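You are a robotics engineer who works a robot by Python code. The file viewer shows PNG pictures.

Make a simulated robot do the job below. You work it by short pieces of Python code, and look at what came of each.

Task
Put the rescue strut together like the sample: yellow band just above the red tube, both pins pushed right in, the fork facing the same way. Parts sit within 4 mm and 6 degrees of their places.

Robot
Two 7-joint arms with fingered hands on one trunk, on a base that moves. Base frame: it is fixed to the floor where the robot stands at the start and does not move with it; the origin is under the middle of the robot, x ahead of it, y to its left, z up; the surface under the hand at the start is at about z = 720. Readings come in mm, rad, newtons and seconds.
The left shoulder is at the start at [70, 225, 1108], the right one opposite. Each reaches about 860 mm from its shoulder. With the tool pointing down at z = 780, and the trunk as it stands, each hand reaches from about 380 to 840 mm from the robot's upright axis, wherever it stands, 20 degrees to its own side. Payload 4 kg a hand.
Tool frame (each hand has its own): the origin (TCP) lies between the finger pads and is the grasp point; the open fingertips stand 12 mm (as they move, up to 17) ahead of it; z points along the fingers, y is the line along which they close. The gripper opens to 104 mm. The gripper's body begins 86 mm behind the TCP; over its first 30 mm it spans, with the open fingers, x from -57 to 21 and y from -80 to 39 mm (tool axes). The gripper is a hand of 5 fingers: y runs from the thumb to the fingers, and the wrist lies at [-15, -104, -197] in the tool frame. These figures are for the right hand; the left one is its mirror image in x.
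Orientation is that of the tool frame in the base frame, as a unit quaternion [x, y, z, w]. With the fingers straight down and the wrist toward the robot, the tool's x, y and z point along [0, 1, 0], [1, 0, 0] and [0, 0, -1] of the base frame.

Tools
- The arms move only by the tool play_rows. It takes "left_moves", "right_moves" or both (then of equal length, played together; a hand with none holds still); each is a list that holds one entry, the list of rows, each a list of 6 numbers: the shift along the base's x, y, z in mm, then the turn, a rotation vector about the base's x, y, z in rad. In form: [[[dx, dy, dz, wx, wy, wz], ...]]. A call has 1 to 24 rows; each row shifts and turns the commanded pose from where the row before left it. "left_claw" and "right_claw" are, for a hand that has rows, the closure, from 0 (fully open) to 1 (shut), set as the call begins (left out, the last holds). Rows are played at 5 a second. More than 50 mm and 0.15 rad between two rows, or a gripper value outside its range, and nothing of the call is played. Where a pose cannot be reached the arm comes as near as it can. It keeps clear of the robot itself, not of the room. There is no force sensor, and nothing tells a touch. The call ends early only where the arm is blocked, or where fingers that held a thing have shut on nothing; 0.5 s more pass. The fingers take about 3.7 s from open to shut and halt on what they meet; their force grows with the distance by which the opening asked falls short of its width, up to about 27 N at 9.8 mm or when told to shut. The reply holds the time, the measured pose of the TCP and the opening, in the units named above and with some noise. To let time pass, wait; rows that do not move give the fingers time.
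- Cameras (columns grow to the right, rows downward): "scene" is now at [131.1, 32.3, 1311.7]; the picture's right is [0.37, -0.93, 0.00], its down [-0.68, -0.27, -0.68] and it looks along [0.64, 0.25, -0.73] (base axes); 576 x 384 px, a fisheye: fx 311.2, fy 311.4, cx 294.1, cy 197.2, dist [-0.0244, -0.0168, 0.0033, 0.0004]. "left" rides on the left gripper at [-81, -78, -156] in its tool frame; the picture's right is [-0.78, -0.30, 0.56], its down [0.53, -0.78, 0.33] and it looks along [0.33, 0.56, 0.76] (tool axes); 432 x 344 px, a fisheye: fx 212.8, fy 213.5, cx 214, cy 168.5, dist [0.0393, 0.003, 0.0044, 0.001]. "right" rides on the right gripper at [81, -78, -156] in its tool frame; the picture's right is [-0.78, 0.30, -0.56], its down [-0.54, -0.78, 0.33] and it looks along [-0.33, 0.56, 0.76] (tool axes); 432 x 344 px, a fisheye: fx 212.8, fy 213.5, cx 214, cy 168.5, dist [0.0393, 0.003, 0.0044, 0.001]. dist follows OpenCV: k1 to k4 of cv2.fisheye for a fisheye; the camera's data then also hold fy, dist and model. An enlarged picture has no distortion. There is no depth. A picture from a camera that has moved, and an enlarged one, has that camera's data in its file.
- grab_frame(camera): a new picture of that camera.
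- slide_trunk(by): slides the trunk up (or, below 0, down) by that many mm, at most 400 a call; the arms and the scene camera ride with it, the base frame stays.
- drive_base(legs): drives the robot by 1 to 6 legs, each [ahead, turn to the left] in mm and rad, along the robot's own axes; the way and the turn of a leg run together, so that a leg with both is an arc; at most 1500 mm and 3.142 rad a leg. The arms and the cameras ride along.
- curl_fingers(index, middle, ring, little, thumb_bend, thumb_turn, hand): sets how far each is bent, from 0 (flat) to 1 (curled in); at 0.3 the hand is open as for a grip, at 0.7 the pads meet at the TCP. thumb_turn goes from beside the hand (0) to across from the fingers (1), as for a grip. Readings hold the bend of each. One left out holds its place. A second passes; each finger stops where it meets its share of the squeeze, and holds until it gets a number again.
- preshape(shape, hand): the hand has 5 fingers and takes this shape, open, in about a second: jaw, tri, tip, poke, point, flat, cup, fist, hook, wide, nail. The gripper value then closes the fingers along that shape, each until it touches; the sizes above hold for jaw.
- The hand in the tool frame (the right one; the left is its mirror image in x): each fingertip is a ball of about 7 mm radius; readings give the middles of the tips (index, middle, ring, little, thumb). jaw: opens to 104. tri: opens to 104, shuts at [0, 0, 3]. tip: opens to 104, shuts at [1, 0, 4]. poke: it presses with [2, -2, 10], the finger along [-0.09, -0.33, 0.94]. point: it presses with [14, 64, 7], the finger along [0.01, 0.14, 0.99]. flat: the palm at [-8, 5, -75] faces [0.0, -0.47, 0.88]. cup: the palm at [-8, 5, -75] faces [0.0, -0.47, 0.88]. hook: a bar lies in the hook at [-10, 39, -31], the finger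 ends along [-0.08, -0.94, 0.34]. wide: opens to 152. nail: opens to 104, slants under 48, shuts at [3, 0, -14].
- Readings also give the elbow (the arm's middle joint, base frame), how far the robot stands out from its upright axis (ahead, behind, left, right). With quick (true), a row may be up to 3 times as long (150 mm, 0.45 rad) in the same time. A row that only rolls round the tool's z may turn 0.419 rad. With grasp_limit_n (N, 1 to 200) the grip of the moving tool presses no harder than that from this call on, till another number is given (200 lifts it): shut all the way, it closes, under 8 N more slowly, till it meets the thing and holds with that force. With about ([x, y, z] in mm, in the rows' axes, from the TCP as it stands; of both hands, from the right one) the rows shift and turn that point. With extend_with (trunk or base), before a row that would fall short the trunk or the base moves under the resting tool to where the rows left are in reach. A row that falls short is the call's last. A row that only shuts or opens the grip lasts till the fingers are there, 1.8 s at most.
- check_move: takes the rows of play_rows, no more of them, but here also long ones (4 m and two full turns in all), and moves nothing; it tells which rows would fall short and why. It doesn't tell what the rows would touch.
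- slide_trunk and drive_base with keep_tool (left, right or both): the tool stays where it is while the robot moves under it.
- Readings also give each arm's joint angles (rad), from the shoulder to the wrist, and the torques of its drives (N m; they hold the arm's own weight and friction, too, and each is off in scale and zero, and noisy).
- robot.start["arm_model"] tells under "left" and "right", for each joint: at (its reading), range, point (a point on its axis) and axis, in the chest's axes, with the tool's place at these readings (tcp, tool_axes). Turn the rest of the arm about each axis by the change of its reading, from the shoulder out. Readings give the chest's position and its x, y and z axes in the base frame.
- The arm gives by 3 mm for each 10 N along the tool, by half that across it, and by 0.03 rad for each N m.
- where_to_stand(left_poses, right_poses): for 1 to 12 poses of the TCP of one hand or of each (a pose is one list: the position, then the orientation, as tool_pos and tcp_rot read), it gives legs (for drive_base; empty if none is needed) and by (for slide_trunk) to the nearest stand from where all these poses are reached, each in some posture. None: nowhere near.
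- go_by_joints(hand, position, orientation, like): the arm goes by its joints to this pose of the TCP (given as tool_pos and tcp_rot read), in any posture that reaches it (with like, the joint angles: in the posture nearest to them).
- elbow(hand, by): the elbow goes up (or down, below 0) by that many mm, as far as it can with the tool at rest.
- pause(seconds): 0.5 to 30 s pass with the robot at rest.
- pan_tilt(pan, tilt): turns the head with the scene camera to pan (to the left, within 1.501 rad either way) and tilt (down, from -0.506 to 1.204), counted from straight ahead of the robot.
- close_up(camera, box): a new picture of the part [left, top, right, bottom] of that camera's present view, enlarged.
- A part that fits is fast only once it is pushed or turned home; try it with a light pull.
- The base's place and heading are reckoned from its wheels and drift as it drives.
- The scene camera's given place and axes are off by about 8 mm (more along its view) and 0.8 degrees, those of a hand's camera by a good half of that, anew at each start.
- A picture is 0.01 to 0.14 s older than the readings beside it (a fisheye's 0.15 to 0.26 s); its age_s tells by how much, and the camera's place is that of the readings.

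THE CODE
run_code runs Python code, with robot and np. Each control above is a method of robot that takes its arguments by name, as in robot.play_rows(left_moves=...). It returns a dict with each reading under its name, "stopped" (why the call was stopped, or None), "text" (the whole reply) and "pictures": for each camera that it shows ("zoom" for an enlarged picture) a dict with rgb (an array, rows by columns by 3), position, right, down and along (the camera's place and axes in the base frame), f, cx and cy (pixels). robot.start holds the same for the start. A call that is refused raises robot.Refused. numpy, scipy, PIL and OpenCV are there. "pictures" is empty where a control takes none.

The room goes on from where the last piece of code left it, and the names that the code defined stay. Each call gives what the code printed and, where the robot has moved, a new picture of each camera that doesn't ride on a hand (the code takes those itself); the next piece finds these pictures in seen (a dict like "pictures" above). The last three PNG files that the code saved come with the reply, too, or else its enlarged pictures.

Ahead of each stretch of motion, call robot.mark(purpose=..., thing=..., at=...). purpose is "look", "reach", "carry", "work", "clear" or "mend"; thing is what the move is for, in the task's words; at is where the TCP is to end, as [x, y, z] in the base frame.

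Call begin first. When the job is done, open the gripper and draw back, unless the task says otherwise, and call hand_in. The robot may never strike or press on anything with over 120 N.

Request:
begin()

```text
The code runs in /workdir/runs/start0.
time: 0.0
left_tool_pos: [478.9, 377.8, 1034.5]
left_tcp_rot: [0.707, 0.707, 0.0, 0.0]
left_opening: 103.7
left_shape: jaw
left_bend: [0.3, 0.3, 0.3, 0.3, 0.3, 0.97]
left_fingertips: [[-6.0, 58.2, 2.8], [11.3, 59.5, 4.1], [28.1, 59.8, 0.0], [42.9, 57.3, -19.1], [0.3, -58.3, 1.6]]
left_joint angles: [0.784, 1.114, -0.129, 2.04, 1.171, -1.789, 0.487]
left_joint torques: [10.05, 7.53, 5.24, 1.4, -0.4, 0.74, -0.11]
left_elbow: [187.9, 519.8, 1015.8]
right_tool_pos: [506.0, -71.5, 977.8]
right_tcp_rot: [0.707, 0.707, 0.0, 0.0]
right_opening: 103.8
right_shape: jaw
right_bend: [0.3, 0.3, 0.3, 0.3, 0.3, 0.97]
right_fingertips: [[5.6, 58.2, 2.2], [-10.4, 58.6, 4.2], [-27.6, 58.9, -0.2], [-43.1, 57.2, -18.3], [0.0, -58.2, 1.7]]
right_joint angles: [1.45, 0.546, -1.215, 2.056, -2.185, 1.772, -1.815]
right_joint torques: [12.27, -0.45, 6.46, 0.43, -0.53, -0.15, 0.09]
right_elbow: [361.5, -381.7, 1081.1]
trunk travel left (down, up): [-603.0, 337.0]
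robot x, y, heading: [-0.1, -5.0, 0.002]
stands out: [582.0, 270.0, 599.0, 452.0]
chest position: [0.3, -0.1, 1107.8]
chest axes: [[1.0, 0.0, -0.0002], [0.0, 1.0, -0.0001], [0.0002, 0.0001, 1.0]]
head pan, tilt: [0.379, 0.817]
at 0 s; pictures: scene
```

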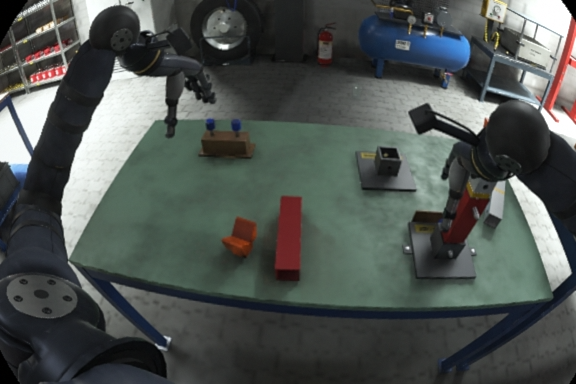

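```python
print(robot.start.keys())
for k,v in robot.start.items():
    if k not in('pictures','text'): print(k,v)
p=robot.start['pictures']['scene']
print({k:v for k,v in p.items() if k!='rgb'})
from PIL import Image
def save(p,name,s=1):
    im=Image.fromarray(np.asarray(p['rgb']).astype(np.uint8))
    if s!=1: im=im.resize((int(im.width*s),int(im.height*s)),Image.LANCZOS)
    im.save(name)
S0=robot.grab_frame(camera='scene')['pictures']['scene']
L0=robot.grab_frame(camera='left')['pictures']['left']
R0=robot.grab_frame(camera='right')['pictures']['right']
save(S0,'s.png',2);save(L0,'l.png',2);save(R0,'r.png',2)
```

```text
dict_keys(['stopped', 'text', 'time', 'left_tool_pos', 'left_tcp_rot', 'left_opening', 'left_shape', 'left_bend', 'left_fingertips', 'left_joint angles', 'left_joint torques', 'left_elbow', 'right_tool_pos', 'right_tcp_rot', 'right_opening', 'right_shape', 'right_bend', 'right_fingertips', 'right_joint angles', 'right_joint torques', 'right_elbow', 'trunk travel left (down, up)', 'robot x, y, heading', 'stands out', 'chest position', 'chest axes', 'head pan, tilt', 'pictures', 'arm_model'])
stopped None
time 0.0
left_tool_pos [478.9, 377.8, 1034.5]
left_tcp_rot [0.707, 0.707, 0.0, 0.0]
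left_opening 103.7
left_shape jaw
left_bend [0.3, 0.3, 0.3, 0.3, 0.3, 0.97]
left_fingertips [[-6.0, 58.2, 2.8], [11.3, 59.5, 4.1], [28.1, 59.8, 0.0], [42.9, 57.3, -19.1], [0.3, -58.3, 1.6]]
left_joint angles [0.784, 1.114, -0.129, 2.04, 1.171, -1.789, 0.487]
left_joint torques [10.05, 7.53, 5.24, 1.4, -0.4, 0.74, -0.11]
left_elbow [187.9, 519.8, 1015.8]
right_tool_pos [506.0, -71.5, 977.8]
right_tcp_rot [0.707, 0.707, 0.0, 0.0]
right_opening 103.8
right_shape jaw
right_bend [0.3, 0.3, 0.3, 0.3, 0.3, 0.97]
right_fingertips [[5.6, 58.2, 2.2], [-10.4, 58.6, 4.2], [-27.6, 58.9, -0.2], [-43.1, 57.2, -18.3], [0.0, -58.2, 1.7]]
right_joint angles [1.45, 0.546, -1.215, 2.056, -2.185, 1.772, -1.815]
right_joint torques [12.27, -0.45, 6.46, 0.43, -0.53, -0.15, 0.09]
right_elbow [361.5, -381.7, 1081.1]
trunk travel left (down, up) [-603.0, 337.0]
robot x, y, heading [-0.1, -5.0, 0.002]
stands out [582.0, 270.0, 599.0, 452.0]
chest position [0.3, -0.1, 1107.8]
chest axes [[1.0, 0.0, -0.0002], [0.0, 1.0, -0.0001], [0.0002, 0.0001, 1.0]]
head pan, tilt [0.379, 0.817]
arm_model {'left': {'at': [0.78348, 1.11352, -0.12985, 2.04012, 1.17042, -1.78914, 0.48695], 'range': [[-1.15192, 2.96706], [-0.40143, 2.56563], [-2.56563, 2.56563], [0.03491, 2.51327], [-2.86234, 2.86234], [-2.00713, 2.00713], [-3.00197, 3.00197]], 'point': [[69.8, 154.9, 0.1], [69.8, 224.9, 0.1], [100.7, 313.7, -30.8], [188.3, 519.8, -90.7], [256.4, 490.0, -22.0], [374.2, 393.7, 123.9], [407.3, 393.7, 80.0]], 'axis': [[0.0, -1.0, -0.0001], [0.7084, -0.0001, 0.7058], [-0.3116, -0.8973, 0.3126], [0.5363, -0.4377, -0.7217], [-0.5587, 0.4569, -0.6922], [-0.3736, -0.8837, -0.2818], [-0.6019, -0.0001, 0.7985]], 'slides': [False, False, False, False, False, False, False], 'tcp': [478.6, 378.7, -73.4], 'tool_axes': [[-0.0001, 1.0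, 0.0001], [1.0, 0.0001, 0.0001], [0.0001, 0.0001, -1.0]]}, 'right': {'at': [1.44967, 0.54664, -1.21492, 2.05652, -2.18533, 1.77168, -1.81532], 'range': [[-1.15192, 2.96706], [-0.40143, 2.56563], [-2.56563, 2.56563], [0.03491, 2.51327], [-2.86234, 2.86234], [-2.00713, 2.00713], [-3.00197, 3.00197]], 'point': [[69.8, -155.1, 0.1], [69.8, -225.1, 0.1], [153.8, -276.6, -10.2], [360.2, -380.7, -28.3], [386.9, -288.1, 2.6], [401.5, -87.6, 66.2], [434.6, -87.6, 22.3]], 'axis': [[0.0, -1.0, -0.0001], [-0.1207, 0.0001, -0.9927], [0.848, -0.5198, -0.1032], [-0.0666, -0.2977, 0.9523], [0.0691, 0.9508, 0.3021], [-0.7748, 0.2419, -0.5841], [0.6019, 0.0001, -0.7985]], 'slides': [False, False, False, False, False, False, False], 'tcp': [506.0, -72.6, -131.0], 'tool_axes': [[-0.0001, 1.0, 0.0], [1.0, 0.0001, 0.0002], [0.0002, 0.0, -1.0]]}}
{'position': array([ 131.1,   32.3, 1311.7]), 'right': array([ 3.698e-01, -9.291e-01,  1.000e-04]), 'down': array([-0.6771, -0.2695, -0.6848]), 'along': array([ 0.6362,  0.2532, -0.7288]), 'f': 311.2, 'cx': 294.1, 'cy': 197.2, 'fy': 311.4, 'dist': array([-0.0244, -0.0168,  0.0033,  0.0004]), 'model': 'fisheye', 'age_s': 0.187}
at 0 s; pictures: s.png, l.png, r.png
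```

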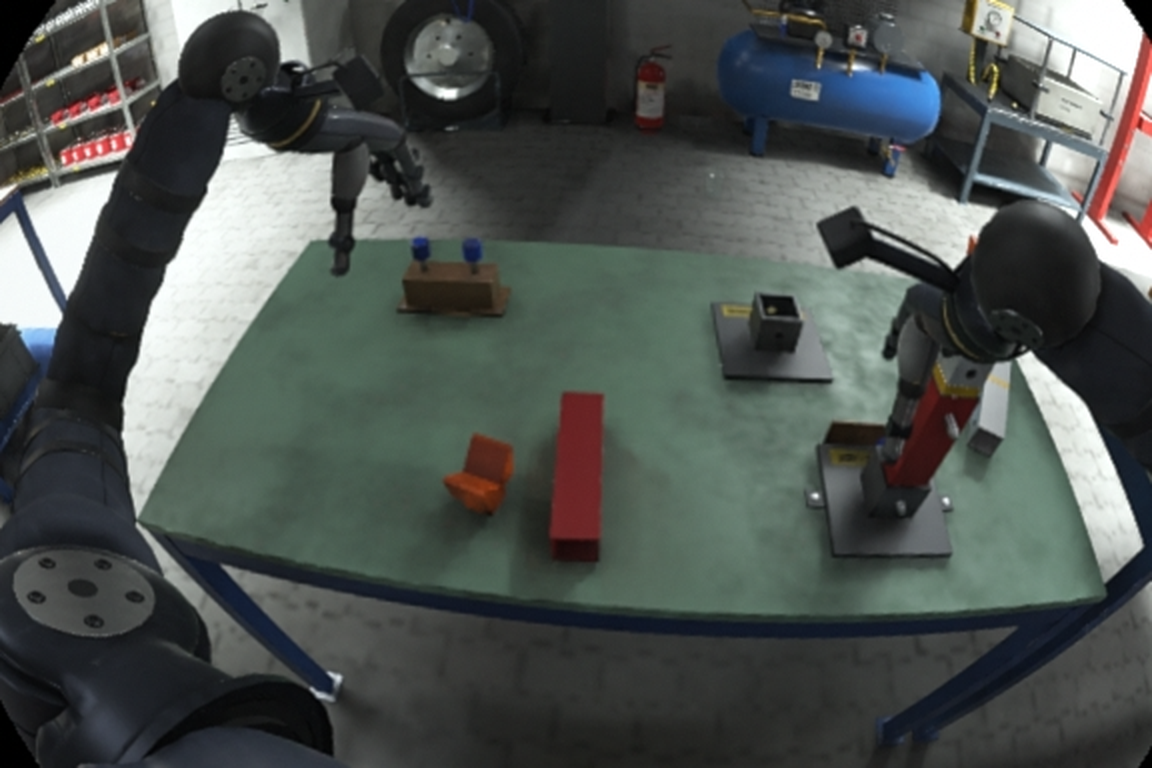

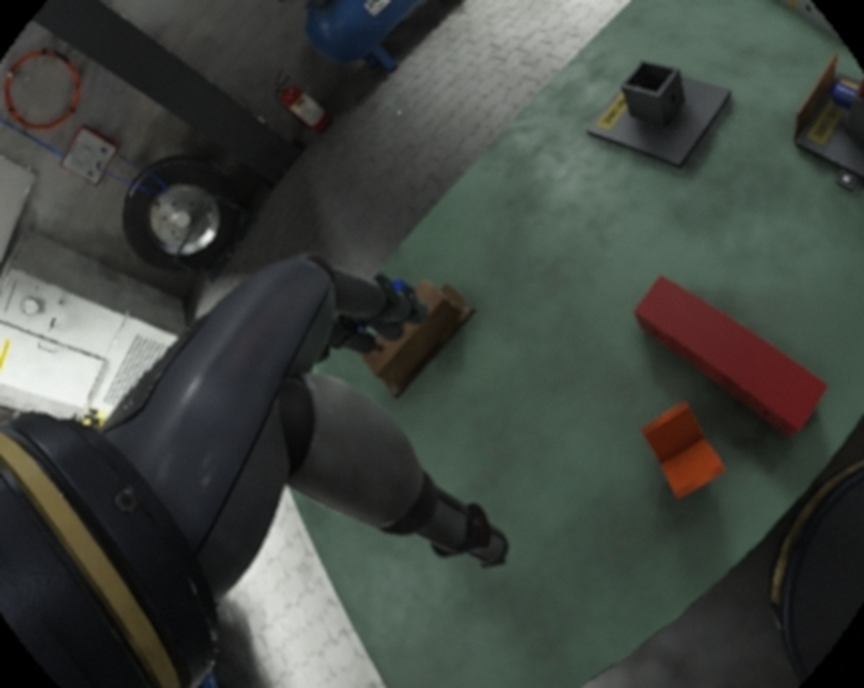

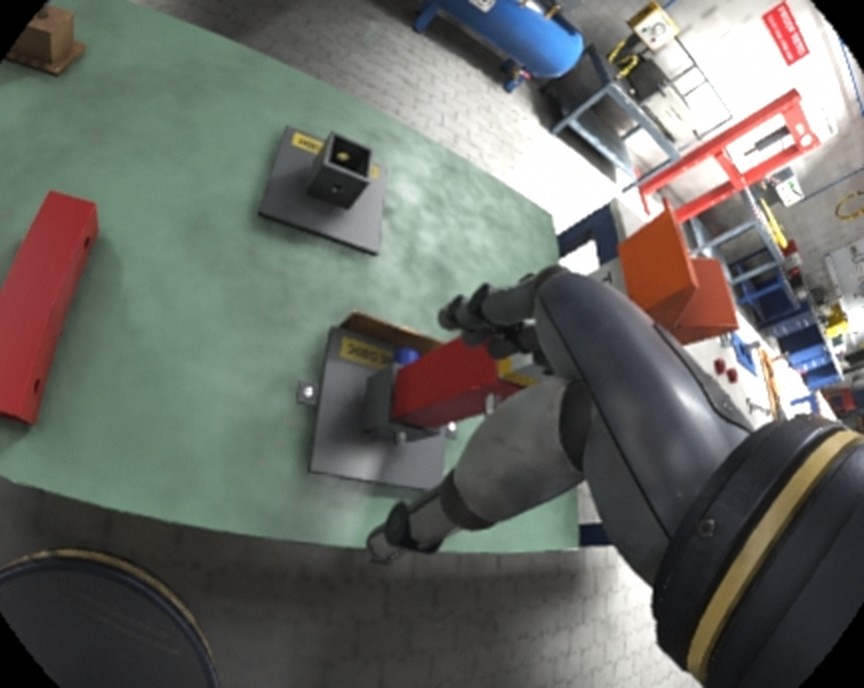

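```python
def zoom(cam,box,name=None):
    z=robot.close_up(camera=cam,box=box)['pictures']['zoom']
    if name: save(z,name)
    return z
Z1=zoom('scene',[390,130,530,290],'z1.png')
print({k:v for k,v in Z1.items() if k!='rgb'},Z1['rgb'].shape)
Z2=zoom('scene',[345,135,425,200],'z2.png')
Z3=zoom('scene',[205,185,325,290],'z3.png')
```

```text
{'position': array([ 131.1,   32.3, 1311.7]), 'right': array([ 3.698e-01, -9.291e-01,  1.000e-04]), 'down': array([-0.6771, -0.2695, -0.6848]), 'along': array([ 0.6362,  0.2532, -0.7288]), 'f': 814.4, 'cx': -260.4, 'cy': 239.6, 'age_s': 0.187} (576, 576, 3)
at 0 s; pictures: z1.png, z2.png, z3.png
```

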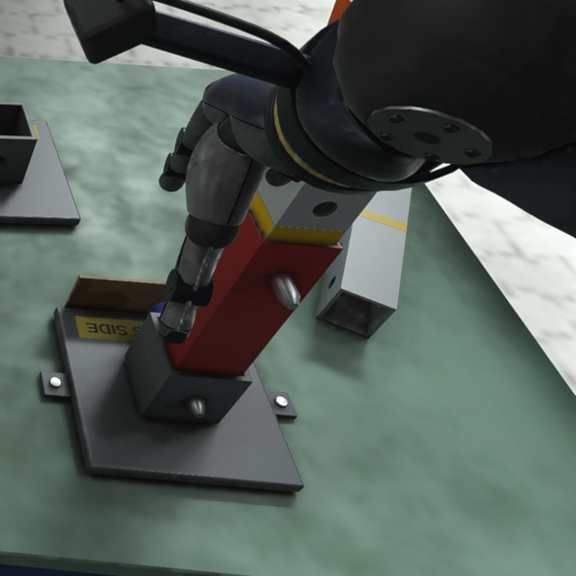

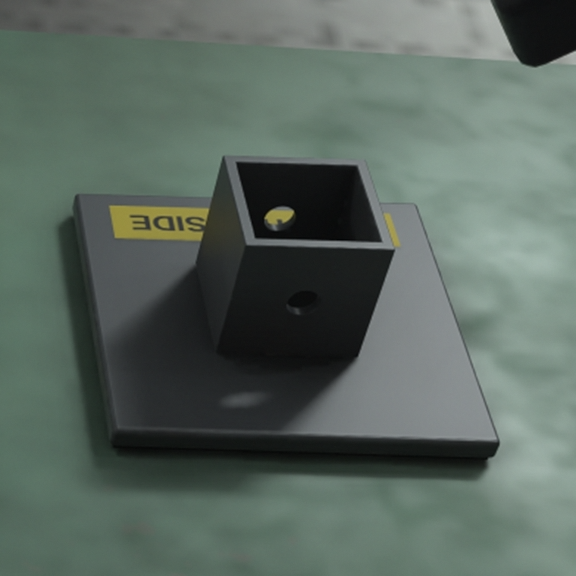

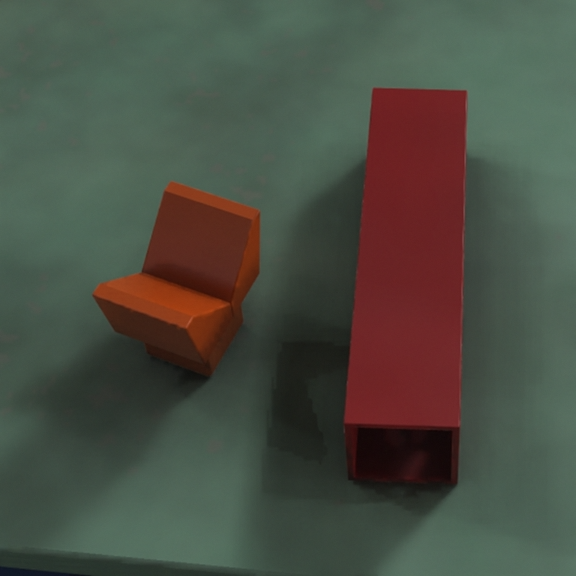

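```python
Z4=zoom('scene',[190,105,265,170],'z1.png')
Z5=zoom('right',[140,140,290,260],'z2.png')
Z6=zoom('right',[270,80,390,200],'z3.png')
```

```text
at 0 s; pictures: z1.png, z2.png, z3.png
```

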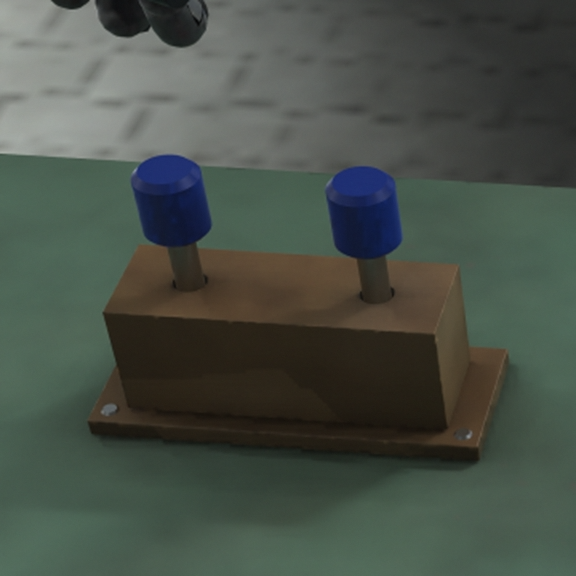

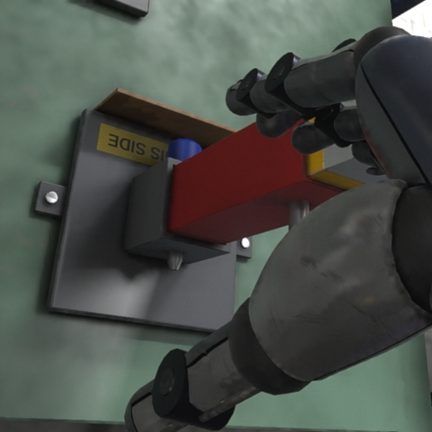

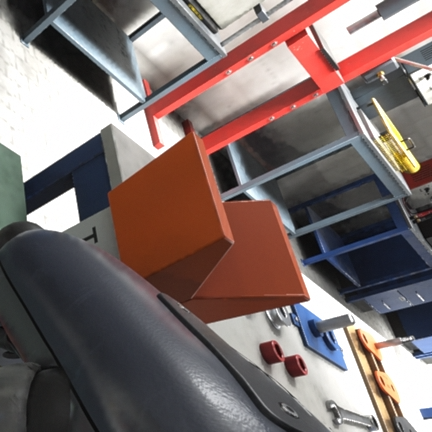

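```python
Z7=zoom('left',[280,10,380,100],'z1.png')
Z8=zoom('left',[352,0,432,110],'z2.png')
Z9=zoom('left',[305,130,425,260],'z3.png')
```

```text
at 0 s; pictures: z1.png, z2.png, z3.png
```

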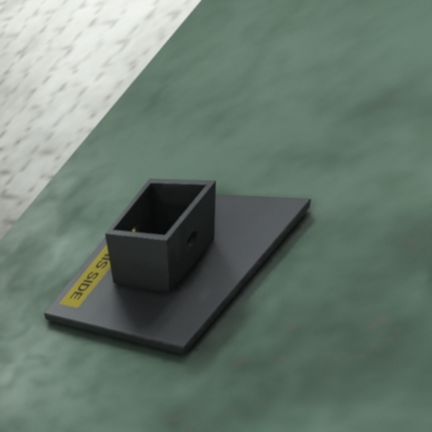

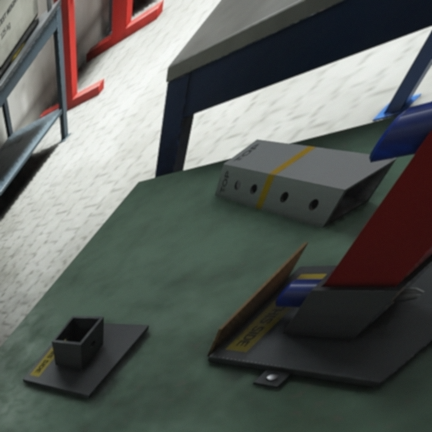

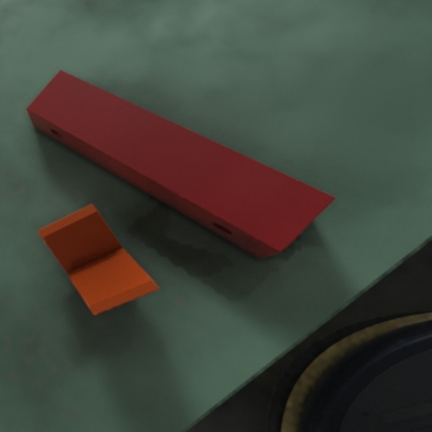

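```python
Z10=zoom('right',[120,55,200,135],'z1.png')
Z11=zoom('right',[0,85,100,220],'z2.png')
Z12=zoom('scene',[450,170,520,240],'z3.png')
```

```text
at 0 s; pictures: z1.png, z2.png, z3.png
```

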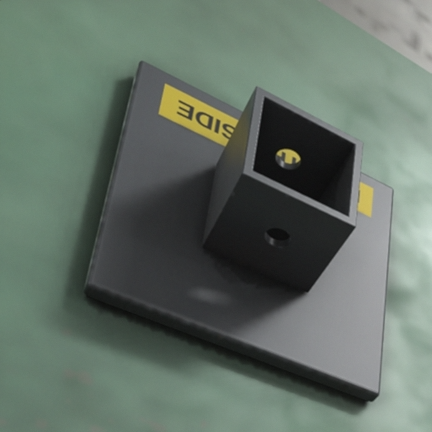

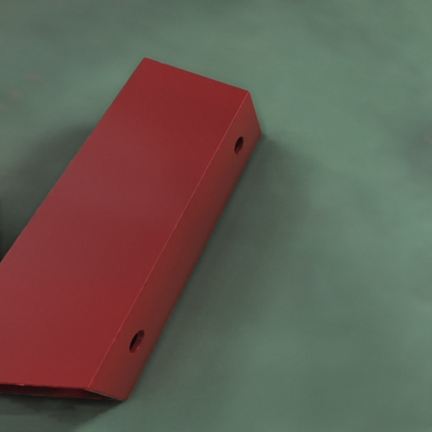

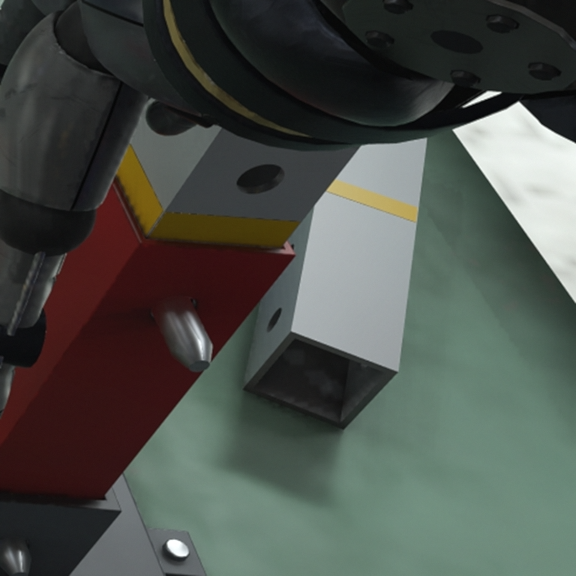

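```python
import cv2
from scipy.spatial.transform import Rotation as Rot
from scipy.optimize import least_squares
np.set_printoptions(precision=2,suppress=True,linewidth=160)
def camR(p): 
    M=np.array([p['right'],p['down'],p['along']],float).T
    u,s,vt=np.linalg.svd(M); return u@vt
def ray(p,uv):
    u,v=uv
    fy=p.get('fy',p['f'])
    x=(u-p['cx'])/p['f']; y=(v-p['cy'])/fy
    if p.get('model')=='fisheye':
        k=p['dist']; td=np.hypot(x,y); t=td
        for i in range(30):
            f=t*(1+k[0]*t**2+k[1]*t**4+k[2]*t**6+k[3]*t**8)-td
            df=1+3*k[0]*t**2+5*k[1]*t**4+7*k[2]*t**6+9*k[3]*t**8
            t-=f/df
        d=np.array([np.sin(t)*x/max(td,1e-9),np.sin(t)*y/max(td,1e-9),np.cos(t)])
    else:
        d=np.array([x,y,1.]); d/=np.linalg.norm(d)
    return np.array(p['position'],float),camR(p)@d
def proj(p,X):
    X=np.atleast_2d(np.array(X,float))
    c=(X-np.array(p['position']))@camR(p)
    fy=p.get('fy',p['f'])
    if p.get('model')=='fisheye':
        k=p['dist']; r=np.hypot(c[:,0],c[:,1]); t=np.arctan2(r,c[:,2])
        td=t*(1+k[0]*t**2+k[1]*t**4+k[2]*t**6+k[3]*t**8)
        x=c[:,0]/np.maximum(r,1e-9)*td;y=c[:,1]/np.maximum(r,1e-9)*td
    else:
        x=c[:,0]/c[:,2];y=c[:,1]/c[:,2]
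    return np.c_[x*p['f']+p['cx'],y*fy+p['cy']]
def onz(p,uv,z):
    o,d=ray(p,uv); return o+d*(z-o[2])/d[2]
def tri(*obs):
    A=np.zeros((3,3));b=np.zeros(3);rs=[]
    for p,uv in obs:
        o,d=ray(p,uv);M=np.eye(3)-np.outer(d,d);A+=M;b+=M@o;rs.append((o,M))
    X=np.linalg.solve(A,b)
    return X,[round(float(np.linalg.norm(M@(X-o))),1) for o,M in rs]
print('base plate')
print('far-left',tri((Z2,(77,194)),(Z10,(141,61)),(Z7,(45,314))))
print('near-left',tri((Z2,(113,431)),(Z10,(86,284)),(Z7,(186,347))))
print('near-right',tri((Z2,(499,441)),(Z10,(380,393)),(Z7,(311,199))))
print('far-right',tri((Z2,(414,203)),(Z10,(394,187))))
print('socket top')
print('far-left',tri((Z2,(224,156)),(Z10,(257,87)),(Z7,(106,233))))
print('near-left',tri((Z2,(245,246)),(Z10,(243,174)),(Z7,(167,239))))
print('near-right',tri((Z2,(394,249)),(Z10,(355,225)),(Z7,(216,181))))
print('far-right',tri((Z2,(365,160)),(Z10,(363,142)),(Z7,(150,179))))
print('red tube top')
print('far-left',tri((Z3,(373,88)),(Z11,(144,57)),(Z9,(27,110))))
print('far-right',tri((Z3,(467,91)),(Z11,(248,91)),(Z9,(61,70))))
print('near-right',tri((Z3,(461,427)),(Z11,(89,388)),(Z9,(336,198))))
print('near-left',tri((Z3,(345,423)),(Z9,(283,252))))
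```

```text
base plate
far-left (array([883.81, 134.67, 729.31]), [6.9, 5.4, 2.1])
near-left (array([730.31,  81.3 , 735.28]), [5.1, 3.9, 1.7])
near-right (array([790.08, -67.78, 729.77]), [5.0, 5.0, 0.7])
far-right (array([818.17,  -8.1 , 819.73]), [3.7, 3.7])
socket top
far-left (array([855.36,  71.61, 789.81]), [6.0, 5.6, 1.6])
near-left (array([797.27,  51.33, 791.23]), [5.1, 5.0, 1.6])
near-right (array([818.74,  -4.93, 790.45]), [5.7, 5.4, 0.9])
far-right (array([877.31,  14.95, 788.58]), [6.0, 5.8, 1.3])
red tube top
far-left (array([586.02, 250.75, 774.58]), [5.5, 1.1, 4.6])
far-right (array([602.91, 204.76, 774.82]), [5.2, 1.8, 3.5])
near-right (array([418.94, 136.39, 776.1 ]), [3.4, 0.7, 3.5])
near-left (array([400.86, 181.95, 779.07]), [3.3, 3.3])
at 0 s; pictures: none, as the robot has not moved
```

```python
for n,uv in dict(nl=(139/2,519/2),fl=(312/2,241/2),nr=(1106/2,597/2),mid=(600/2,612/2),far=(800/2,262/2),r=(1030/2,380/2)).items():
    print(n,onz(S0,uv,720))
print('fr',onz(R0,(551/2,215/2),720),'nr',onz(R0,(578/2,547/2),720))
print('legs',onz(S0,(330/2,690/2),0),onz(S0,(890/2,737/2),0))
for n,uv in dict(tyre=(500/2,130/2),ext=(650/2,130/2),comp1=(757/2,155/2),comp2=(890/2,177/2),cart=(965/2,205/2),cart2=(1080/2,225/2),shelf=(60/2,187/2),cab=(230/2,160/2),lefttable=(65/2,310/2),press=(1115/2,240/2)).items():
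    print(n,onz(S0,uv,0))
print('sample base',[onz(S0,np.array(uv)/2,730) for uv in [(831,553),(950,553),(817,447)]])
print('pins',onz(Z4,(166,170),815),onz(Z4,(361,181),815))
print('rack',onz(Z4,(90,433),720),onz(Z4,(478,460),720),onz(Z4,(508,350),726))
print('inner',[onz(Z12,uv,762) for uv in [(293,333),(398,372),(427,138)]],[onz(Z12,uv,720) for uv in [(244,388),(344,428)]])
print('fork',onz(Z3,(209,376),720),onz(Z3,(150,357),720))
import inspect
print([m for m in dir(robot) if not m.startswith('_')])
```

```text
nl [210.89 714.   720.  ]
fl [828.48 885.97 720.  ]
nr [ 559.32 -536.34  720.  ]
mid [370.38 114.59 720.  ]
far [1082.34    9.74  720.  ]
r [ 950.02 -432.84  720.  ]
fr [1162.82 -332.03  720.  ] nr [ 567.75 -522.84  720.  ]
legs [222.44 688.87   0.  ] [ 558.44 -515.37    0.  ]
tyre [2944.36 1672.41    0.  ]
ext [3234.26  905.27    0.  ]
comp1 [3183.41  304.1     0.  ]
comp2 [3366.4 -427.2    0. ]
cart [3319.24 -875.38    0.  ]
cart2 [ 3737.69 -1808.23     0.  ]
shelf [1845.4  5411.36    0.  ]
cab [2308.85 3294.8     0.  ]
lefttable [ 850.38 3107.93    0.  ]
press [ 3768.87 -2129.37     0.  ]
sample base [array([ 514.73, -104.15,  730.  ]), array([ 558.38, -257.24,  730.  ]), array([660.91, -64.24, 730.  ])]
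pins [766.84 560.79 815.  ] [789.76 480.79 815.  ]
rack [699.22 578.72 720.  ] [745.17 414.2  720.  ] [812.22 432.88 726.  ]
inner [array([ 750.63, -289.06,  762.  ]), array([ 742.75, -330.3 ,  762.  ]), array([ 920.92, -365.98,  762.  ])] [array([ 751.42, -288.52,  720.  ]), array([ 742.66, -329.89,  720.  ])]
fork [432.75 267.88 720.  ] [431.61 299.74 720.  ]
['Refused', 'start']
at 0 s; pictures: none, as the robot has not moved
```

```python
from scipy.ndimage import map_coordinates, gaussian_filter
from PIL import ImageDraw
def Rz(a): return Rot.from_rotvec([0,0,a]).as_matrix()
def RV(v): return Rot.from_rotvec(v).as_matrix()
def T(R=np.eye(3),p=(0,0,0)):
    M=np.eye(4);M[:3,:3]=R;M[:3,3]=p;return M
def ap(M,X): return np.asarray(X,float)@M[:3,:3].T+M[:3,3]
inv=np.linalg.inv
def zoom(cam,box,name=None):
    r=robot.close_up(camera=cam,box=[int(round(b)) for b in box])
    z=r['pictures']['zoom']; z['cam']=cam; z['read']={k:v for k,v in r.items() if k not in('pictures','text')}
    if name: save(z,name)
    return z
def frame(cam):
    r=robot.grab_frame(camera=cam); z=r['pictures'][cam]; z['cam']=cam; z['read']={k:v for k,v in r.items() if k not in('pictures','text')}
    return z
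for z,c in [(Z1,'scene'),(Z2,'scene'),(Z3,'scene'),(Z4,'scene'),(Z5,'right'),(Z6,'right'),(Z7,'left'),(Z8,'left'),(Z9,'left'),(Z10,'right'),(Z11,'right'),(Z12,'scene'),(S0,'scene'),(L0,'left'),(R0,'right')]: z['cam']=c
Z13=zoom('scene',[210,205,270,265],'z1.png')
Z14=zoom('left',[312,195,372,255],'z2.png')
Z15=zoom('right',[0,0,60,50],'z3.png')
print(Z13['read'])
```

```text
{'stopped': None, '6.90 times; it has an f, cx and cy of its own': ''}
at 0 s; pictures: z1.png, z2.png, z3.png
```

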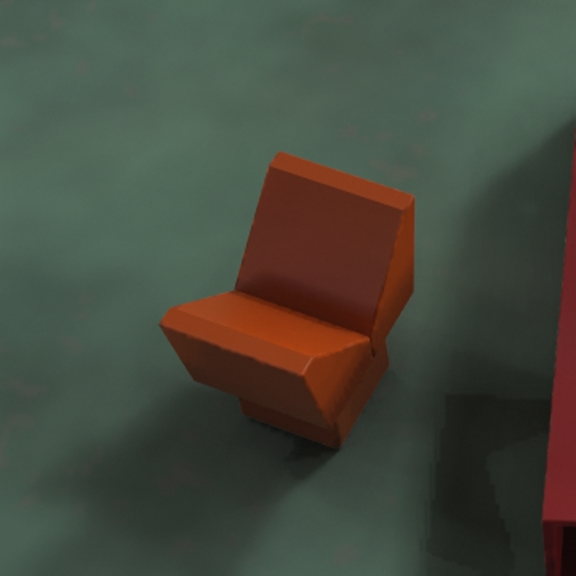

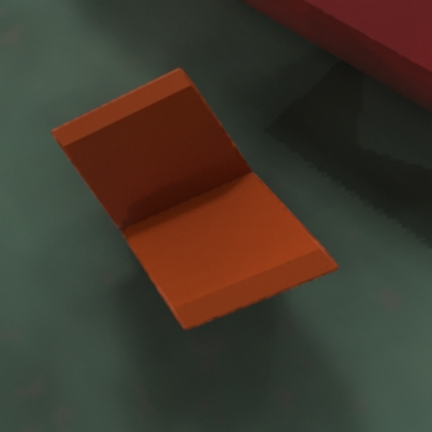

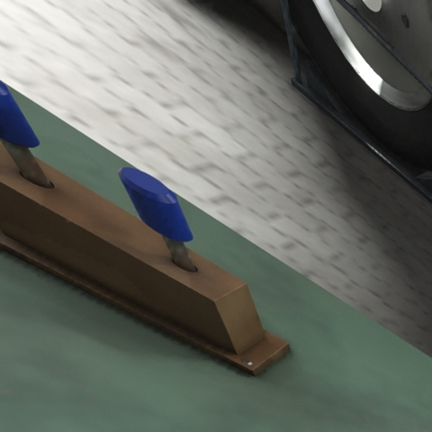

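```python
CAL={c:np.zeros(6) for c in('scene','left','right')}
def corr(p,cal=None):
    c=(cal or CAL)[p['cam']]
    if '_R' not in p: p['_R']=camR(p)
    R=p['_R']; R2=R@RV(c[3:])
    q={k:p[k] for k in ('f','cx','cy','fy','dist','model','cam') if k in p}
    q['position']=np.array(p['position'])+R@c[:3]; q['right'],q['down'],q['along']=R2.T
    return q
P0=dict(zt=720,bx=836,by=33,ba=.35,pa=80,pt=10,so=31,si=27,hs=65,hh=38,
 sx=610,sy=-160,sa=.275,rx=502,ry=193,ra=.355,RL=196,RW=50,e1=28,e2=28,
 ix=835,iy=-330,ia=-.2,IL=190,IW=42,fx=447,fy=283,fa=0.,fw=21,ft=35,fi=28,fh=70,fv=40,fs=21,fc=32,fg=16,
 p1x=767,p1y=561,p2x=790,p2y=481,ph=100,rh=55,ih1=25,ih2=55,ih3=115,ih4=145,yb=85)
def pts(P):
    g=type('o',(),P)
    B=T(Rz(g.ba),[g.bx,g.by,g.zt]);Sm=T(Rz(g.sa),[g.sx,g.sy,g.zt]);Rd=T(Rz(g.ra),[g.rx,g.ry,g.zt]);I=T(Rz(g.ia),[g.ix,g.iy,g.zt]);F=T(Rz(g.fa),[g.fx,g.fy,g.zt])
    o=[]
    def a(M,X,*obs):
        for p,uv in obs:o.append((ap(M,X),p,uv))
    a(B,[g.pa,g.pa,g.pt],(Z2,(76,195)),(Z10,(140,61)),(Z7,(45,314)))
    a(B,[-g.pa,g.pa,g.pt],(Z2,(112,432)),(Z10,(85,285)),(Z7,(186,347)))
    a(B,[-g.pa,-g.pa,g.pt],(Z2,(499,442)),(Z10,(380,393)),(Z7,(311,199)))
    a(B,[g.pa,-g.pa,g.pt],(Z2,(415,203)),(Z10,(394,187)))
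    a(B,[g.so,g.so,g.hs],(Z2,(224,156)),(Z10,(257,87)),(Z7,(106,233)),(Z8,(52,341)))
    a(B,[-g.so,g.so,g.hs],(Z2,(245,246)),(Z10,(243,174)),(Z7,(167,239)),(Z8,(80,344)))
    a(B,[-g.so,-g.so,g.hs],(Z2,(394,249)),(Z10,(355,225)),(Z7,(216,181)),(Z8,(103,318)))
    a(B,[g.so,-g.so,g.hs],(Z2,(365,160)),(Z10,(363,142)),(Z7,(150,179)))
    a(B,[g.si,g.si,g.hs],(Z2,(235,162)),(Z10,(264,97)))
    a(B,[-g.si,g.si,g.hs],(Z2,(254,239)),(Z10,(253,170)))
    a(B,[-g.si,-g.si,g.hs],(Z2,(382,242)),(Z10,(349,215)))
    a(B,[g.si,-g.si,g.hs],(Z2,(358,165)),(Z10,(356,144)))
    a(B,[-g.so,g.so,g.pt],(Z2,(218,353)),(Z10,(202,244)),(Z7,(169,292)))
    a(B,[-g.so,-g.so,g.pt],(Z2,(358,356)),(Z10,(308,292)))
    a(B,[-g.so,0,g.hh],(Z2,(303,302)),(Z10,(276.5,236.5)))
    a(Sm,[g.pa,g.pa,g.pt],(Z1,(56,308)),(Z5,(85,109)),(Z8,(208,357)))
    a(Sm,[-g.pa,g.pa,g.pt],(Z1,(88,467)),(Z5,(50,308)),(Z8,(381,382)))
    a(Sm,[-g.pa,-g.pa,g.pt],(Z1,(303,486)))
    a(Sm,[-g.so,g.so,g.hs],(Z1,(170,375)),(Z5,(164,236)),(Z8,(402,290)))
    a(Sm,[-g.so,-g.so,g.hs],(Z1,(252,380)),(Z12,(121,511)),(Z5,(231,251)))
    a(Sm,[-g.so,g.so,g.pt],(Z1,(142,415)),(Z5,(125,250)))
    a(Sm,[-g.RW/2,g.RW/2,g.pt+g.RL],(Z1,(262,240)),(Z12,(142,241)),(Z5,(306,177)))
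    a(Sm,[-g.RW/2,-g.RW/2,g.pt+g.RL],(Z1,(342,247)),(Z12,(294,254)))
    a(Rd,[g.RL/2,g.RW/2,g.RW],(Z3,(373,88)),(Z11,(144,57)),(Z9,(27,110)))
    a(Rd,[g.RL/2,-g.RW/2,g.RW],(Z3,(467,91)),(Z11,(248,91)),(Z9,(61,70)))
    a(Rd,[-g.RL/2,-g.RW/2,g.RW],(Z3,(461,427)),(Z11,(89,388)),(Z9,(336,198)))
    a(Rd,[-g.RL/2,g.RW/2,g.RW],(Z3,(345,423)),(Z9,(283,252)),(Z13,(543,520)))
    a(Rd,[-g.RL/2,-g.RW/2,0],(Z3,(457,484)),(Z11,(126,400)))
    a(Rd,[-g.RL/2,g.RW/2,0],(Z3,(349,480)))
    a(Rd,[g.RL/2,-g.RW/2,0],(Z11,(262,134)))
    a(Rd,[g.RL/2-g.e1,-g.RW/2,g.RW/2],(Z11,(239,145)))
    a(Rd,[-g.RL/2+g.e2,-g.RW/2,g.RW/2],(Z11,(136.5,341)))
    a(Rd,[g.RL/2-g.e1,g.RW/2,g.RW/2],(Z9,(56,133)))
    a(Rd,[-g.RL/2+g.e2,g.RW/2,g.RW/2],(Z9,(223,228)))
    a(I,[-g.IL/2,g.IW/2,g.IW],(Z12,(293,332)),(Z1,(340,289)),(Z8,(345,190)))
    a(I,[-g.IL/2,-g.IW/2,g.IW],(Z12,(398,372)),(Z1,(396,310)))
    a(I,[-g.IL/2,g.IW/2,0],(Z12,(244,388)),(Z8,(325,226)))
    a(I,[-g.IL/2,-g.IW/2,0],(Z12,(344,428)))
    a(I,[g.IL/2,g.IW/2,g.IW],(Z8,(223,166)))
    a(I,[g.IL/2,-g.IW/2,g.IW],(Z8,(256,140)))
    a(I,[g.IL/2,g.IW/2,0],(Z8,(214,194)))
    for k,uv in zip((g.ih1,g.ih2,g.ih3,g.ih4),[(314,204),(284,196),(253,188.5),(237,185)]): a(I,[-g.IL/2+k,g.IW/2,g.IW/2],(Z8,uv))
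    a(I,[-g.IL/2+g.ih1,g.IW/2,g.IW/2],(Z12,(275,320)))
    a(I,[-g.IL/2+g.yb,-g.IW/2,g.IW],(Z12,(417,215)),(Z8,(313,148)))
    a(F,[g.ft,g.fw,g.fh],(Z13,(279,151)),(Z14,(52,130)))
    a(F,[g.ft,-g.fw,g.fh],(Z13,(415,195)),(Z14,(181,67)))
    a(F,[-g.ft,g.fw,g.fh],(Z13,(159,324)),(Z14,(185,330)))
    a(F,[-g.ft,-g.fw,g.fh],(Z13,(304,376)),(Z14,(340,267)))
    a(F,[g.fi,g.fw,g.fh],(Z13,(269,166)),(Z14,(62,147)))
    a(F,[g.fi,-g.fw,g.fh],(Z13,(407,210)),(Z14,(193,83)))
    a(F,[-g.fi,g.fw,g.fh],(Z13,(169,308)),(Z14,(172,310)))
    a(F,[-g.fi,-g.fw,g.fh],(Z13,(313,357)),(Z14,(324,248)))
    a(F,[0,g.fw,g.fv],(Z13,(235,291)),(Z14,(121,231)))
    a(F,[0,-g.fw,g.fv],(Z13,(372,339)),(Z14,(253,172)))
    a(F,[-g.fs,g.fw,g.fc],(Z13,(194,380)))
    a(F,[-g.fs,-g.fw,g.fc],(Z13,(333,430)))
    a(F,[g.fs,-g.fw,g.fc],(Z13,(414,291)))
    a(F,[-g.fg,-g.fg,0],(Z13,(339,449)))
    a(F,[-g.fg,g.fg,0],(Z13,(243,415)))
    a(F,[g.fg,-g.fg,0],(Z13,(389,366)))
    E=T(p=[0,0,g.zt])
    a(E,[g.p1x,g.p1y,g.ph],(Z4,(166,169)))
    a(E,[g.p2x,g.p2y,g.ph],(Z4,(361,181)),(Z15,(145,181)))
    a(E,[g.p1x,g.p1y,g.rh],(Z4,(189,282)),(Z15,(38,180)))
    a(E,[g.p2x,g.p2y,g.rh],(Z4,(377,294)),(Z15,(185,265)))
    return o
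keys=list(P0)
def unpack(x):
    P=dict(zip(keys,x)); c=x[len(keys):].reshape(3,6)
    return P,dict(zip(('scene','left','right'),c))
SIG={'scene':np.array([5,5,8,.01,.01,.01]),'left':np.array([3,3,4,.006,.006,.006]),'right':np.array([3,3,4,.006,.006,.006])}
def res(x):
    P,cal=unpack(x); r=[];cc={}
    for X,p,uv in pts(P):
        if id(p) not in cc: cc[id(p)]=corr(p,cal)
        r+=list(proj(cc[id(p)],X)[0]-uv)
    for c in cal: r+=list(cal[c]/SIG[c])
    r.append((P['zt']-720)/5)
    return np.array(r)
x0=np.r_[list(P0.values()),np.zeros(18)]
s=least_squares(res,x0,loss='soft_l1',x_scale='jac')
P1,cal=unpack(s.x)
sd=np.sqrt(np.diag(np.linalg.pinv(s.jac.T@s.jac)))
print({k:(round(v,3),round(e,2)) for (k,v),e in zip(P1.items(),sd)})
for c in cal: print(c,cal[c][:3],np.degrees(cal[c][3:]))
r=s.fun[:-19].reshape(-1,2);print(np.sqrt((r**2).mean()))
for (X,p,uv),e in zip(pts(P1),r):
    if np.abs(e).max()>2.5: print(p['cam'],uv,e)
```

```text
{'zt': (np.float64(722.132), np.float64(4.75)), 'bx': (np.float64(836.256), np.float64(5.49)), 'by': (np.float64(38.61), np.float64(3.36)), 'ba': (np.float64(0.357), np.float64(0.0)), 'pa': (np.float64(78.886), np.float64(0.82)), 'pt': (np.float64(12.078), np.float64(0.66)), 'so': (np.float64(29.795), np.float64(0.32)), 'si': (np.float64(25.78), np.float64(0.31)), 'hs': (np.float64(71.86), np.float64(0.94)), 'hh': (np.float64(42.13), np.float64(0.88)), 'sx': (np.float64(612.02), np.float64(3.93)), 'sy': (np.float64(-153.98), np.float64(3.95)), 'sa': (np.float64(0.294), np.float64(0.01)), 'rx': (np.float64(504.735), np.float64(3.26)), 'ry': (np.float64(196.662), np.float64(2.64)), 'ra': (np.float64(0.363), np.float64(0.0)), 'RL': (np.float64(198.801), np.float64(2.02)), 'RW': (np.float64(49.017), np.float64(0.54)), 'e1': (np.float64(29.179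), np.float64(0.75)), 'e2': (np.float64(29.741), np.float64(0.56)), 'ix': (np.float64(859.601), np.float64(6.14)), 'iy': (np.float64(-319.258), np.float64(5.7)), 'ia': (np.float64(-0.186), np.float64(0.01)), 'IL': (np.float64(222.111), np.float64(3.11)), 'IW': (np.float64(41.943), np.float64(0.51)), 'fx': (np.float64(443.575), np.float64(3.16)), 'fy': (np.float64(285.538), np.float64(2.94)), 'fa': (np.float64(0.013), np.float64(0.0)), 'fw': (np.float64(23.665), np.float64(0.25)), 'ft': (np.float64(35.372), np.float64(0.38)), 'fi': (np.float64(29.127), np.float64(0.32)), 'fh': (np.float64(69.183), np.float64(0.81)), 'fv': (np.float64(40.526), np.float64(0.67)), 'fs': (np.float64(27.584), np.float64(0.36)), 'fc': (np.float64(30.021), np.float64(0.59)), 'fg': (np.float64(17.089), np.float64(0.24)), 'p1x': (np.float64(731.513), np.float64(5.23)), 'p1y': (np.float64(547.142), np.float64(5.36)), 'p2x': (np.float64(754.424), np.float64(5.29)), 'p2y': (np.float64(471.171), np.float64(4.75)), 'ph': (np.float64(112.496), np.float64(1.66)), 'rh': (np.float64(58.665), np.float64(1.53)), 'ih1': (np.float64(30.114), np.float64(0.86)), 'ih2': (np.float64(82.079), np.float64(2.21)), 'ih3': (np.float64(142.699), np.float64(2.76)), 'ih4': (np.float64(177.581), np.float64(3.17)), 'yb': (np.float64(116.883), np.float64(1.57))}
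scene [-2.06  8.69  2.65] [ 0.54 -0.38 -0.89]
left [-1.79 -2.16  4.2 ] [0.01 0.07 0.01]
right [ 0.62  2.11 -1.65] [0.69 0.25 0.1 ]
0.9236467116047742
scene (112, 432) [ 3.12 -1.96]
right (85, 285) [ 3.67 -1.31]
right (202, 244) [0.6  4.01]
scene (88, 467) [ 2.83 -0.71]
scene (142, 241) [-3.05  0.78]
at 0 s; pictures: none, as the robot has not moved
```

```python
CAL.update({k:v.copy() for k,v in cal.items()})
g=type('o',(),P1)
def fork_edges(g):
    prof=[(-g.fs,g.fc),(-g.ft,g.fh),(-g.fi,g.fh),(0,g.fv),(g.fi,g.fh),(g.ft,g.fh),(g.fs,g.fc)]
    E=[]
    for i,(x,z) in enumerate(prof):
        x2,z2=prof[(i+1)%7]
        E.append(([x,-g.fw,z],[x,g.fw,z]))
        for s_ in(-1,1):E.append(([x,s_*g.fw,z],[x2,s_*g.fw,z2]))
    return E
Z16=zoom('right',[280,85,380,185])
im=Image.fromarray(Z16['rgb'].astype(np.uint8)).resize((864,864),Image.LANCZOS);d=ImageDraw.Draw(im)
for da,col in((0,'cyan'),(np.pi/2,'lime')):
    M=T(Rz(g.sa+da),[g.sx,g.sy,g.zt+12+199+110-30])
    for a,b in fork_edges(g):
        uv=proj(corr(Z16),ap(M,[a,b]))*2; d.line([tuple(uv[0]),tuple(uv[1])],fill=col)
im.save('z1.png')
Z17=zoom('left',[380,0,432,30],'z2.png')
```

```text
at 0 s; pictures: z1.png, z2.png
```

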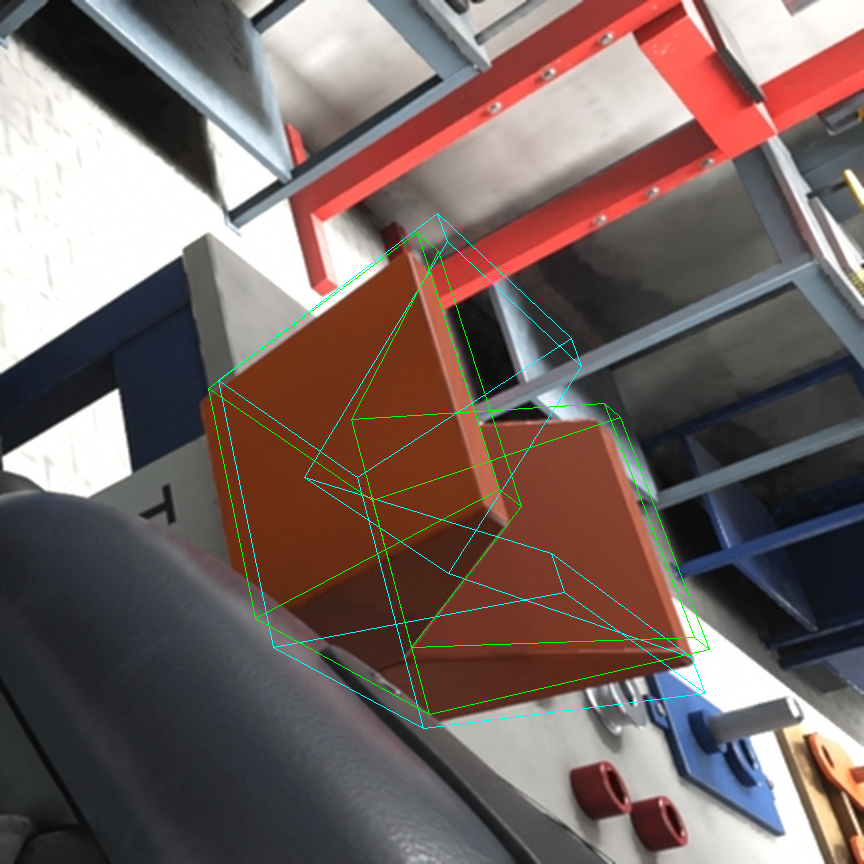

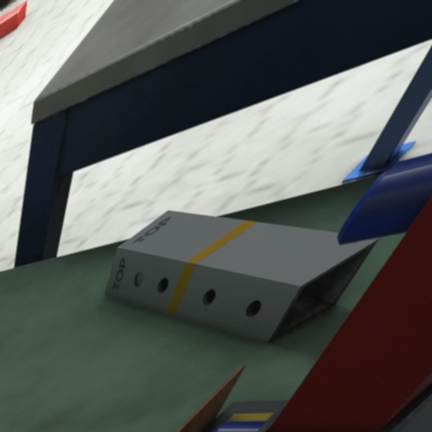

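```python
ta=0.273; U=np.array([np.cos(ta),np.sin(ta),0]); V=np.array([-np.sin(ta),np.cos(ta),0]); UP=np.array([0,0,1.])
def uvw(X): return np.array([np.dot(X,U),np.dot(X,V),X[2]])
print('bench foot',uvw(onz(corr(Z17),(380,162),0)))
X,e=tri((corr(Z17),(35,101)),(corr(Z16),(207/2,233/2)));print('bench corner',uvw(X),e)
for n,uv in dict(nl=(139/2,519/2),fl=(312/2,241/2),nr=(1106/2,597/2),mid=(600/2,606/2),far=(800/2,262/2)).items(): print(n,uvw(onz(corr(S0),uv,722)))
print('fr',uvw(onz(corr(R0),(551/2,215/2),722)),uvw(onz(corr(Z8),(140,182),722)))
for n,k in dict(base='b',sample='s',red='r',inner='i',fork='f',p1='p1',p2='p2').items(): print(n,uvw(np.array([P1[k+'x'],P1[k+'y'],0])))
AM=robot.start['arm_model']
def fk(h,q,full=False):
    m=AM[h];M=np.eye(4);ps=[];ax=[]
    for i in range(7):
        a=np.array(m['axis'][i]);a=a/np.linalg.norm(a);p=np.array(m['point'][i])
        ps.append(ap(M,p));ax.append(M[:3,:3]@a)
        R=RV(a*(q[i]-m['at'][i])); M=M@T(R,p-R@p)
    Tt=M@T(np.array(m['tool_axes']).T,m['tcp'])
    return (Tt,np.array(ps),np.array(ax)) if full else Tt
for h in AM:
    Tt,ps,ax=fk(h,AM[h]['at'],True)
    print(h,np.linalg.norm(ps[3]-ps[1]),np.linalg.norm(ps[5]-ps[3]),ap(inv(Tt),ps[5]),Tt[:3,:3].T@ax[6])
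def quat(R): return [float(v) for v in Rot.from_matrix(R).as_quat()]
def pose7(M): return [float(v) for v in M[:3,3]]+quat(M[:3,:3])
def frm(y,z,p):
    y=np.array(y,float);z=np.array(z,float);z/=np.linalg.norm(z);y-=z*(y@z);y/=np.linalg.norm(y)
    return T(np.array([np.cross(y,z),y,z]).T,p)
bu=Rz(g.ba)[:,0];bv=Rz(g.ba)[:,1];bc=np.array([g.bx,g.by,g.zt])
for sg in(1,-1):
  M=frm(sg*bv,-bu-UP,bc+bu*130+UP*42)
  print(robot.where_to_stand(left_poses=[pose7(M)])['text'])
```

```text
bench foot [ 1067.73 -1989.06     0.  ]
bench corner [1057.11 -707.25  848.91] [0.5, 0.5]
nl [382.22 622.54 722.  ]
fl [1021.63  638.53  722.  ]
nr [ 403.7  -659.58  722.  ]
mid [391.96  13.9  722.  ]
far [1051.09 -269.33  722.  ]
fr [1046.12 -641.83  722.  ] [1048.76 -648.64  722.  ]
base [ 815.7  -188.29    0.  ]
sample [ 547.84 -313.29    0.  ]
red [539.07  53.29   0.  ]
inner [ 741.69 -539.2     0.  ]
fork [504.14 155.37   0.  ]
p1 [851.94 329.65   0.  ]
p2 [853.52 250.31   0.  ]
left 330.5342644870574 310.6657045764788 [  15.03 -104.38 -197.31] [ 0.  -0.6 -0.8]
right 330.6812362381633 310.71457963861303 [ -14.99 -104.46 -197.22] [0.  0.6 0.8]
legs: [[0.0, -0.197], [382.4, 0.0], [0.0, -0.326]]
by: -100.0
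legs: [[0.0, -0.197], [382.4, 0.0], [0.0, -0.326]]
by: -100.0
at 0 s; pictures: scene
```

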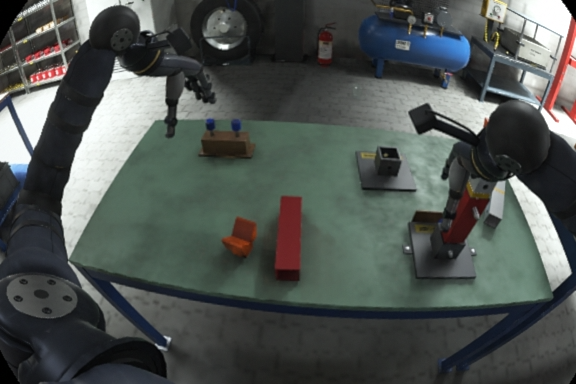

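```python
ST={k:v for k,v in robot.start.items() if k not in('pictures','text','arm_model')}
def tool(h,st=None):
    st=st or ST
    return T(Rot.from_quat(st[h+'_tcp_rot']).as_matrix(),st[h+'_tool_pos'])
def delta(A,B): return [float(v) for v in np.r_[B[:3,3]-A[:3,3],Rot.from_matrix(B[:3,:3]@A[:3,:3].T).as_rotvec()]]
def sh(M,d): N=M.copy();N[:3,3]+=d;return N
def keyposes(g,th=np.radians(40),tp=np.radians(28),psi=np.radians(20)):
    K={}
    F=-Rz(g.ba)[:,0];Lf=-Rz(g.ba)[:,1];bc=np.array([g.bx,g.by,g.zt])
    a=-Rz(g.ra)[:,0];b=-Rz(g.ra)[:,1]
    K['red']=frm(b,a*np.sin(th)-UP*np.cos(th),np.array([g.rx,g.ry,g.zt+23])-a*25)
    K['red_in']=frm(F,Lf*np.cos(th)-UP*np.sin(th),bc+UP*(12+125))
    a=-Rz(g.ia)[:,0];b=-Rz(g.ia)[:,1]
    K['inner']=frm(-b,a*np.sin(th)-UP*np.cos(th),np.array([g.ix,g.iy,g.zt+20])-a*60)
    K['inner_in']=frm(F,-Lf*np.cos(th)-UP*np.sin(th),bc+UP*(100+171))
    for n in('p1','p2'):
        K[n]=frm(F,Lf*np.sin(tp)*-1-UP*np.cos(tp),[getattr(g,n+'x'),getattr(g,n+'y'),g.zt+105])
    for n,hh,off in(('pin_lo',42,49),('pin_hi',182,44)):
        M=frm(Lf,F*np.cos(tp)-UP*np.sin(tp),bc+UP*hh-F*off); M[:3,:3]=RV(-F*psi)@M[:3,:3]; K[n]=M
    K['fork']=frm(-Rz(g.fa)[:,0],-UP,[g.fx,g.fy,g.zt+60])
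    K['fork_in']=frm(Lf,-UP,bc+UP*(322+30))
    return K,F,Lf
K,F,Lf=keyposes(g)
print('pin dir in tool at pick',K['p1'][:3,:3].T@-UP,'at insertion',K['pin_lo'][:3,:3].T@F)
print('tube bottom dir',K['red'][:3,:3].T@-Rz(g.ra)[:,0],K['red_in'][:3,:3].T@-UP,K['inner'][:3,:3].T@-Rz(g.ia)[:,0],K['inner_in'][:3,:3].T@-UP)
def stand(X,Y,hd,dz):
    return T(Rz(ta+np.pi+hd),np.array([g.bx,g.by,dz])-U*X-V*Y)
def chk(h,Ms,start=None):
    A=tool(h) if start is None else start;rows=[]
    for B in Ms: rows.append(delta(A,B));A=B
    return robot.check_move(**{h+'_moves':[rows]})
for cand in [(-560,-180,.3,-80)]:
    Wi=inv(stand(*cand))
    for n,M in K.items():
        h='left' if 'inner' in n else 'right'; s_=1 if h=='left' else -1
        w=ap(Wi@M,[15*s_,-104,-197]); print(n,(Wi@M)[:3,3],'wrist',w,round(np.linalg.norm(w-[70,225*s_,1108])))
    r=chk('right',[Wi@M for M in [sh(K['red'],UP*100),K['red'],sh(K['red'],UP*100),sh(K['red_in'],UP*100),K['red_in']]])
    print(r)
```

```text
pin dir in tool at pick [0.47 0.   0.88] at insertion [-0.47  0.    0.88]
tube bottom dir [-0.77 -0.    0.64] [-0.77  0.    0.64] [0.77 0.   0.64] [ 0.77 -0.    0.64]
red [ 756.61 -300.86  825.13] wrist [ 622.31 -378.55  985.68] 586
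red_in [588.18   6.47 939.13] wrist [ 452.16 -128.03 1054.27] 398
inner [719.05 361.12 822.13] wrist [707.08 515.82 982.68] 711
inner_in [ 588.18    6.47 1073.13] wrist [ 521.05  185.59 1188.27] 460
p1 [ 400.49 -477.63  907.13] wrist [ 315.91 -377.92 1088.12] 290
p2 [ 422.43 -401.37  907.13] wrist [ 337.85 -301.66 1088.12] 279
pin_lo [540.32  16.98 844.13] wrist [364.1   -7.35 979.06] 388
pin_hi [545.21  15.91 984.13] wrist [ 368.99   -8.42 1119.06] 369
fork [ 784.27 -413.91  862.13] wrist [ 688.19 -371.38 1059.13] 637
fork_in [ 588.18    6.47 1154.13] wrist [ 580.52  -98.33 1351.13] 579
{'stopped': None, 'text': 'right hand would fall short: row 1, 2, 3, 4 (row 1: joint 3, 7 at its end (1 is at the shoulder); short by 115.0 mm and 0.489 rad; another posture of the arm reaches the last pose; with extend_with the robot looks for a place from which the rows are in reach)\nright fingertips at the last pose, as now bent (base frame): [[646.0, -1.0, 941.0], [645.0, -11.0, 927.0], [642.0, -25.0, 917.0], [635.0, -48.0, 917.0], [531.0, 20.0, 937.0]]', 'right hand would fall short': 'row 1, 2, 3, 4 (row 1: joint 3, 7 at its end (1 is at the shoulder); short by 115.0 mm and 0.489 rad; another posture of the arm reaches the last pose; with extend_with the robot looks for a place from which the rows are in reach)', 'right fingertips at the last pose, as now bent (base frame)': [[646.0, -1.0, 941.0], [645.0, -11.0, 927.0], [642.0, -25.0, 917.0], [635.0, -48.0, 917.0], [531.0, 20.0, 937.0]], 'pictures': {}}
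at 0 s; pictures: scene
```

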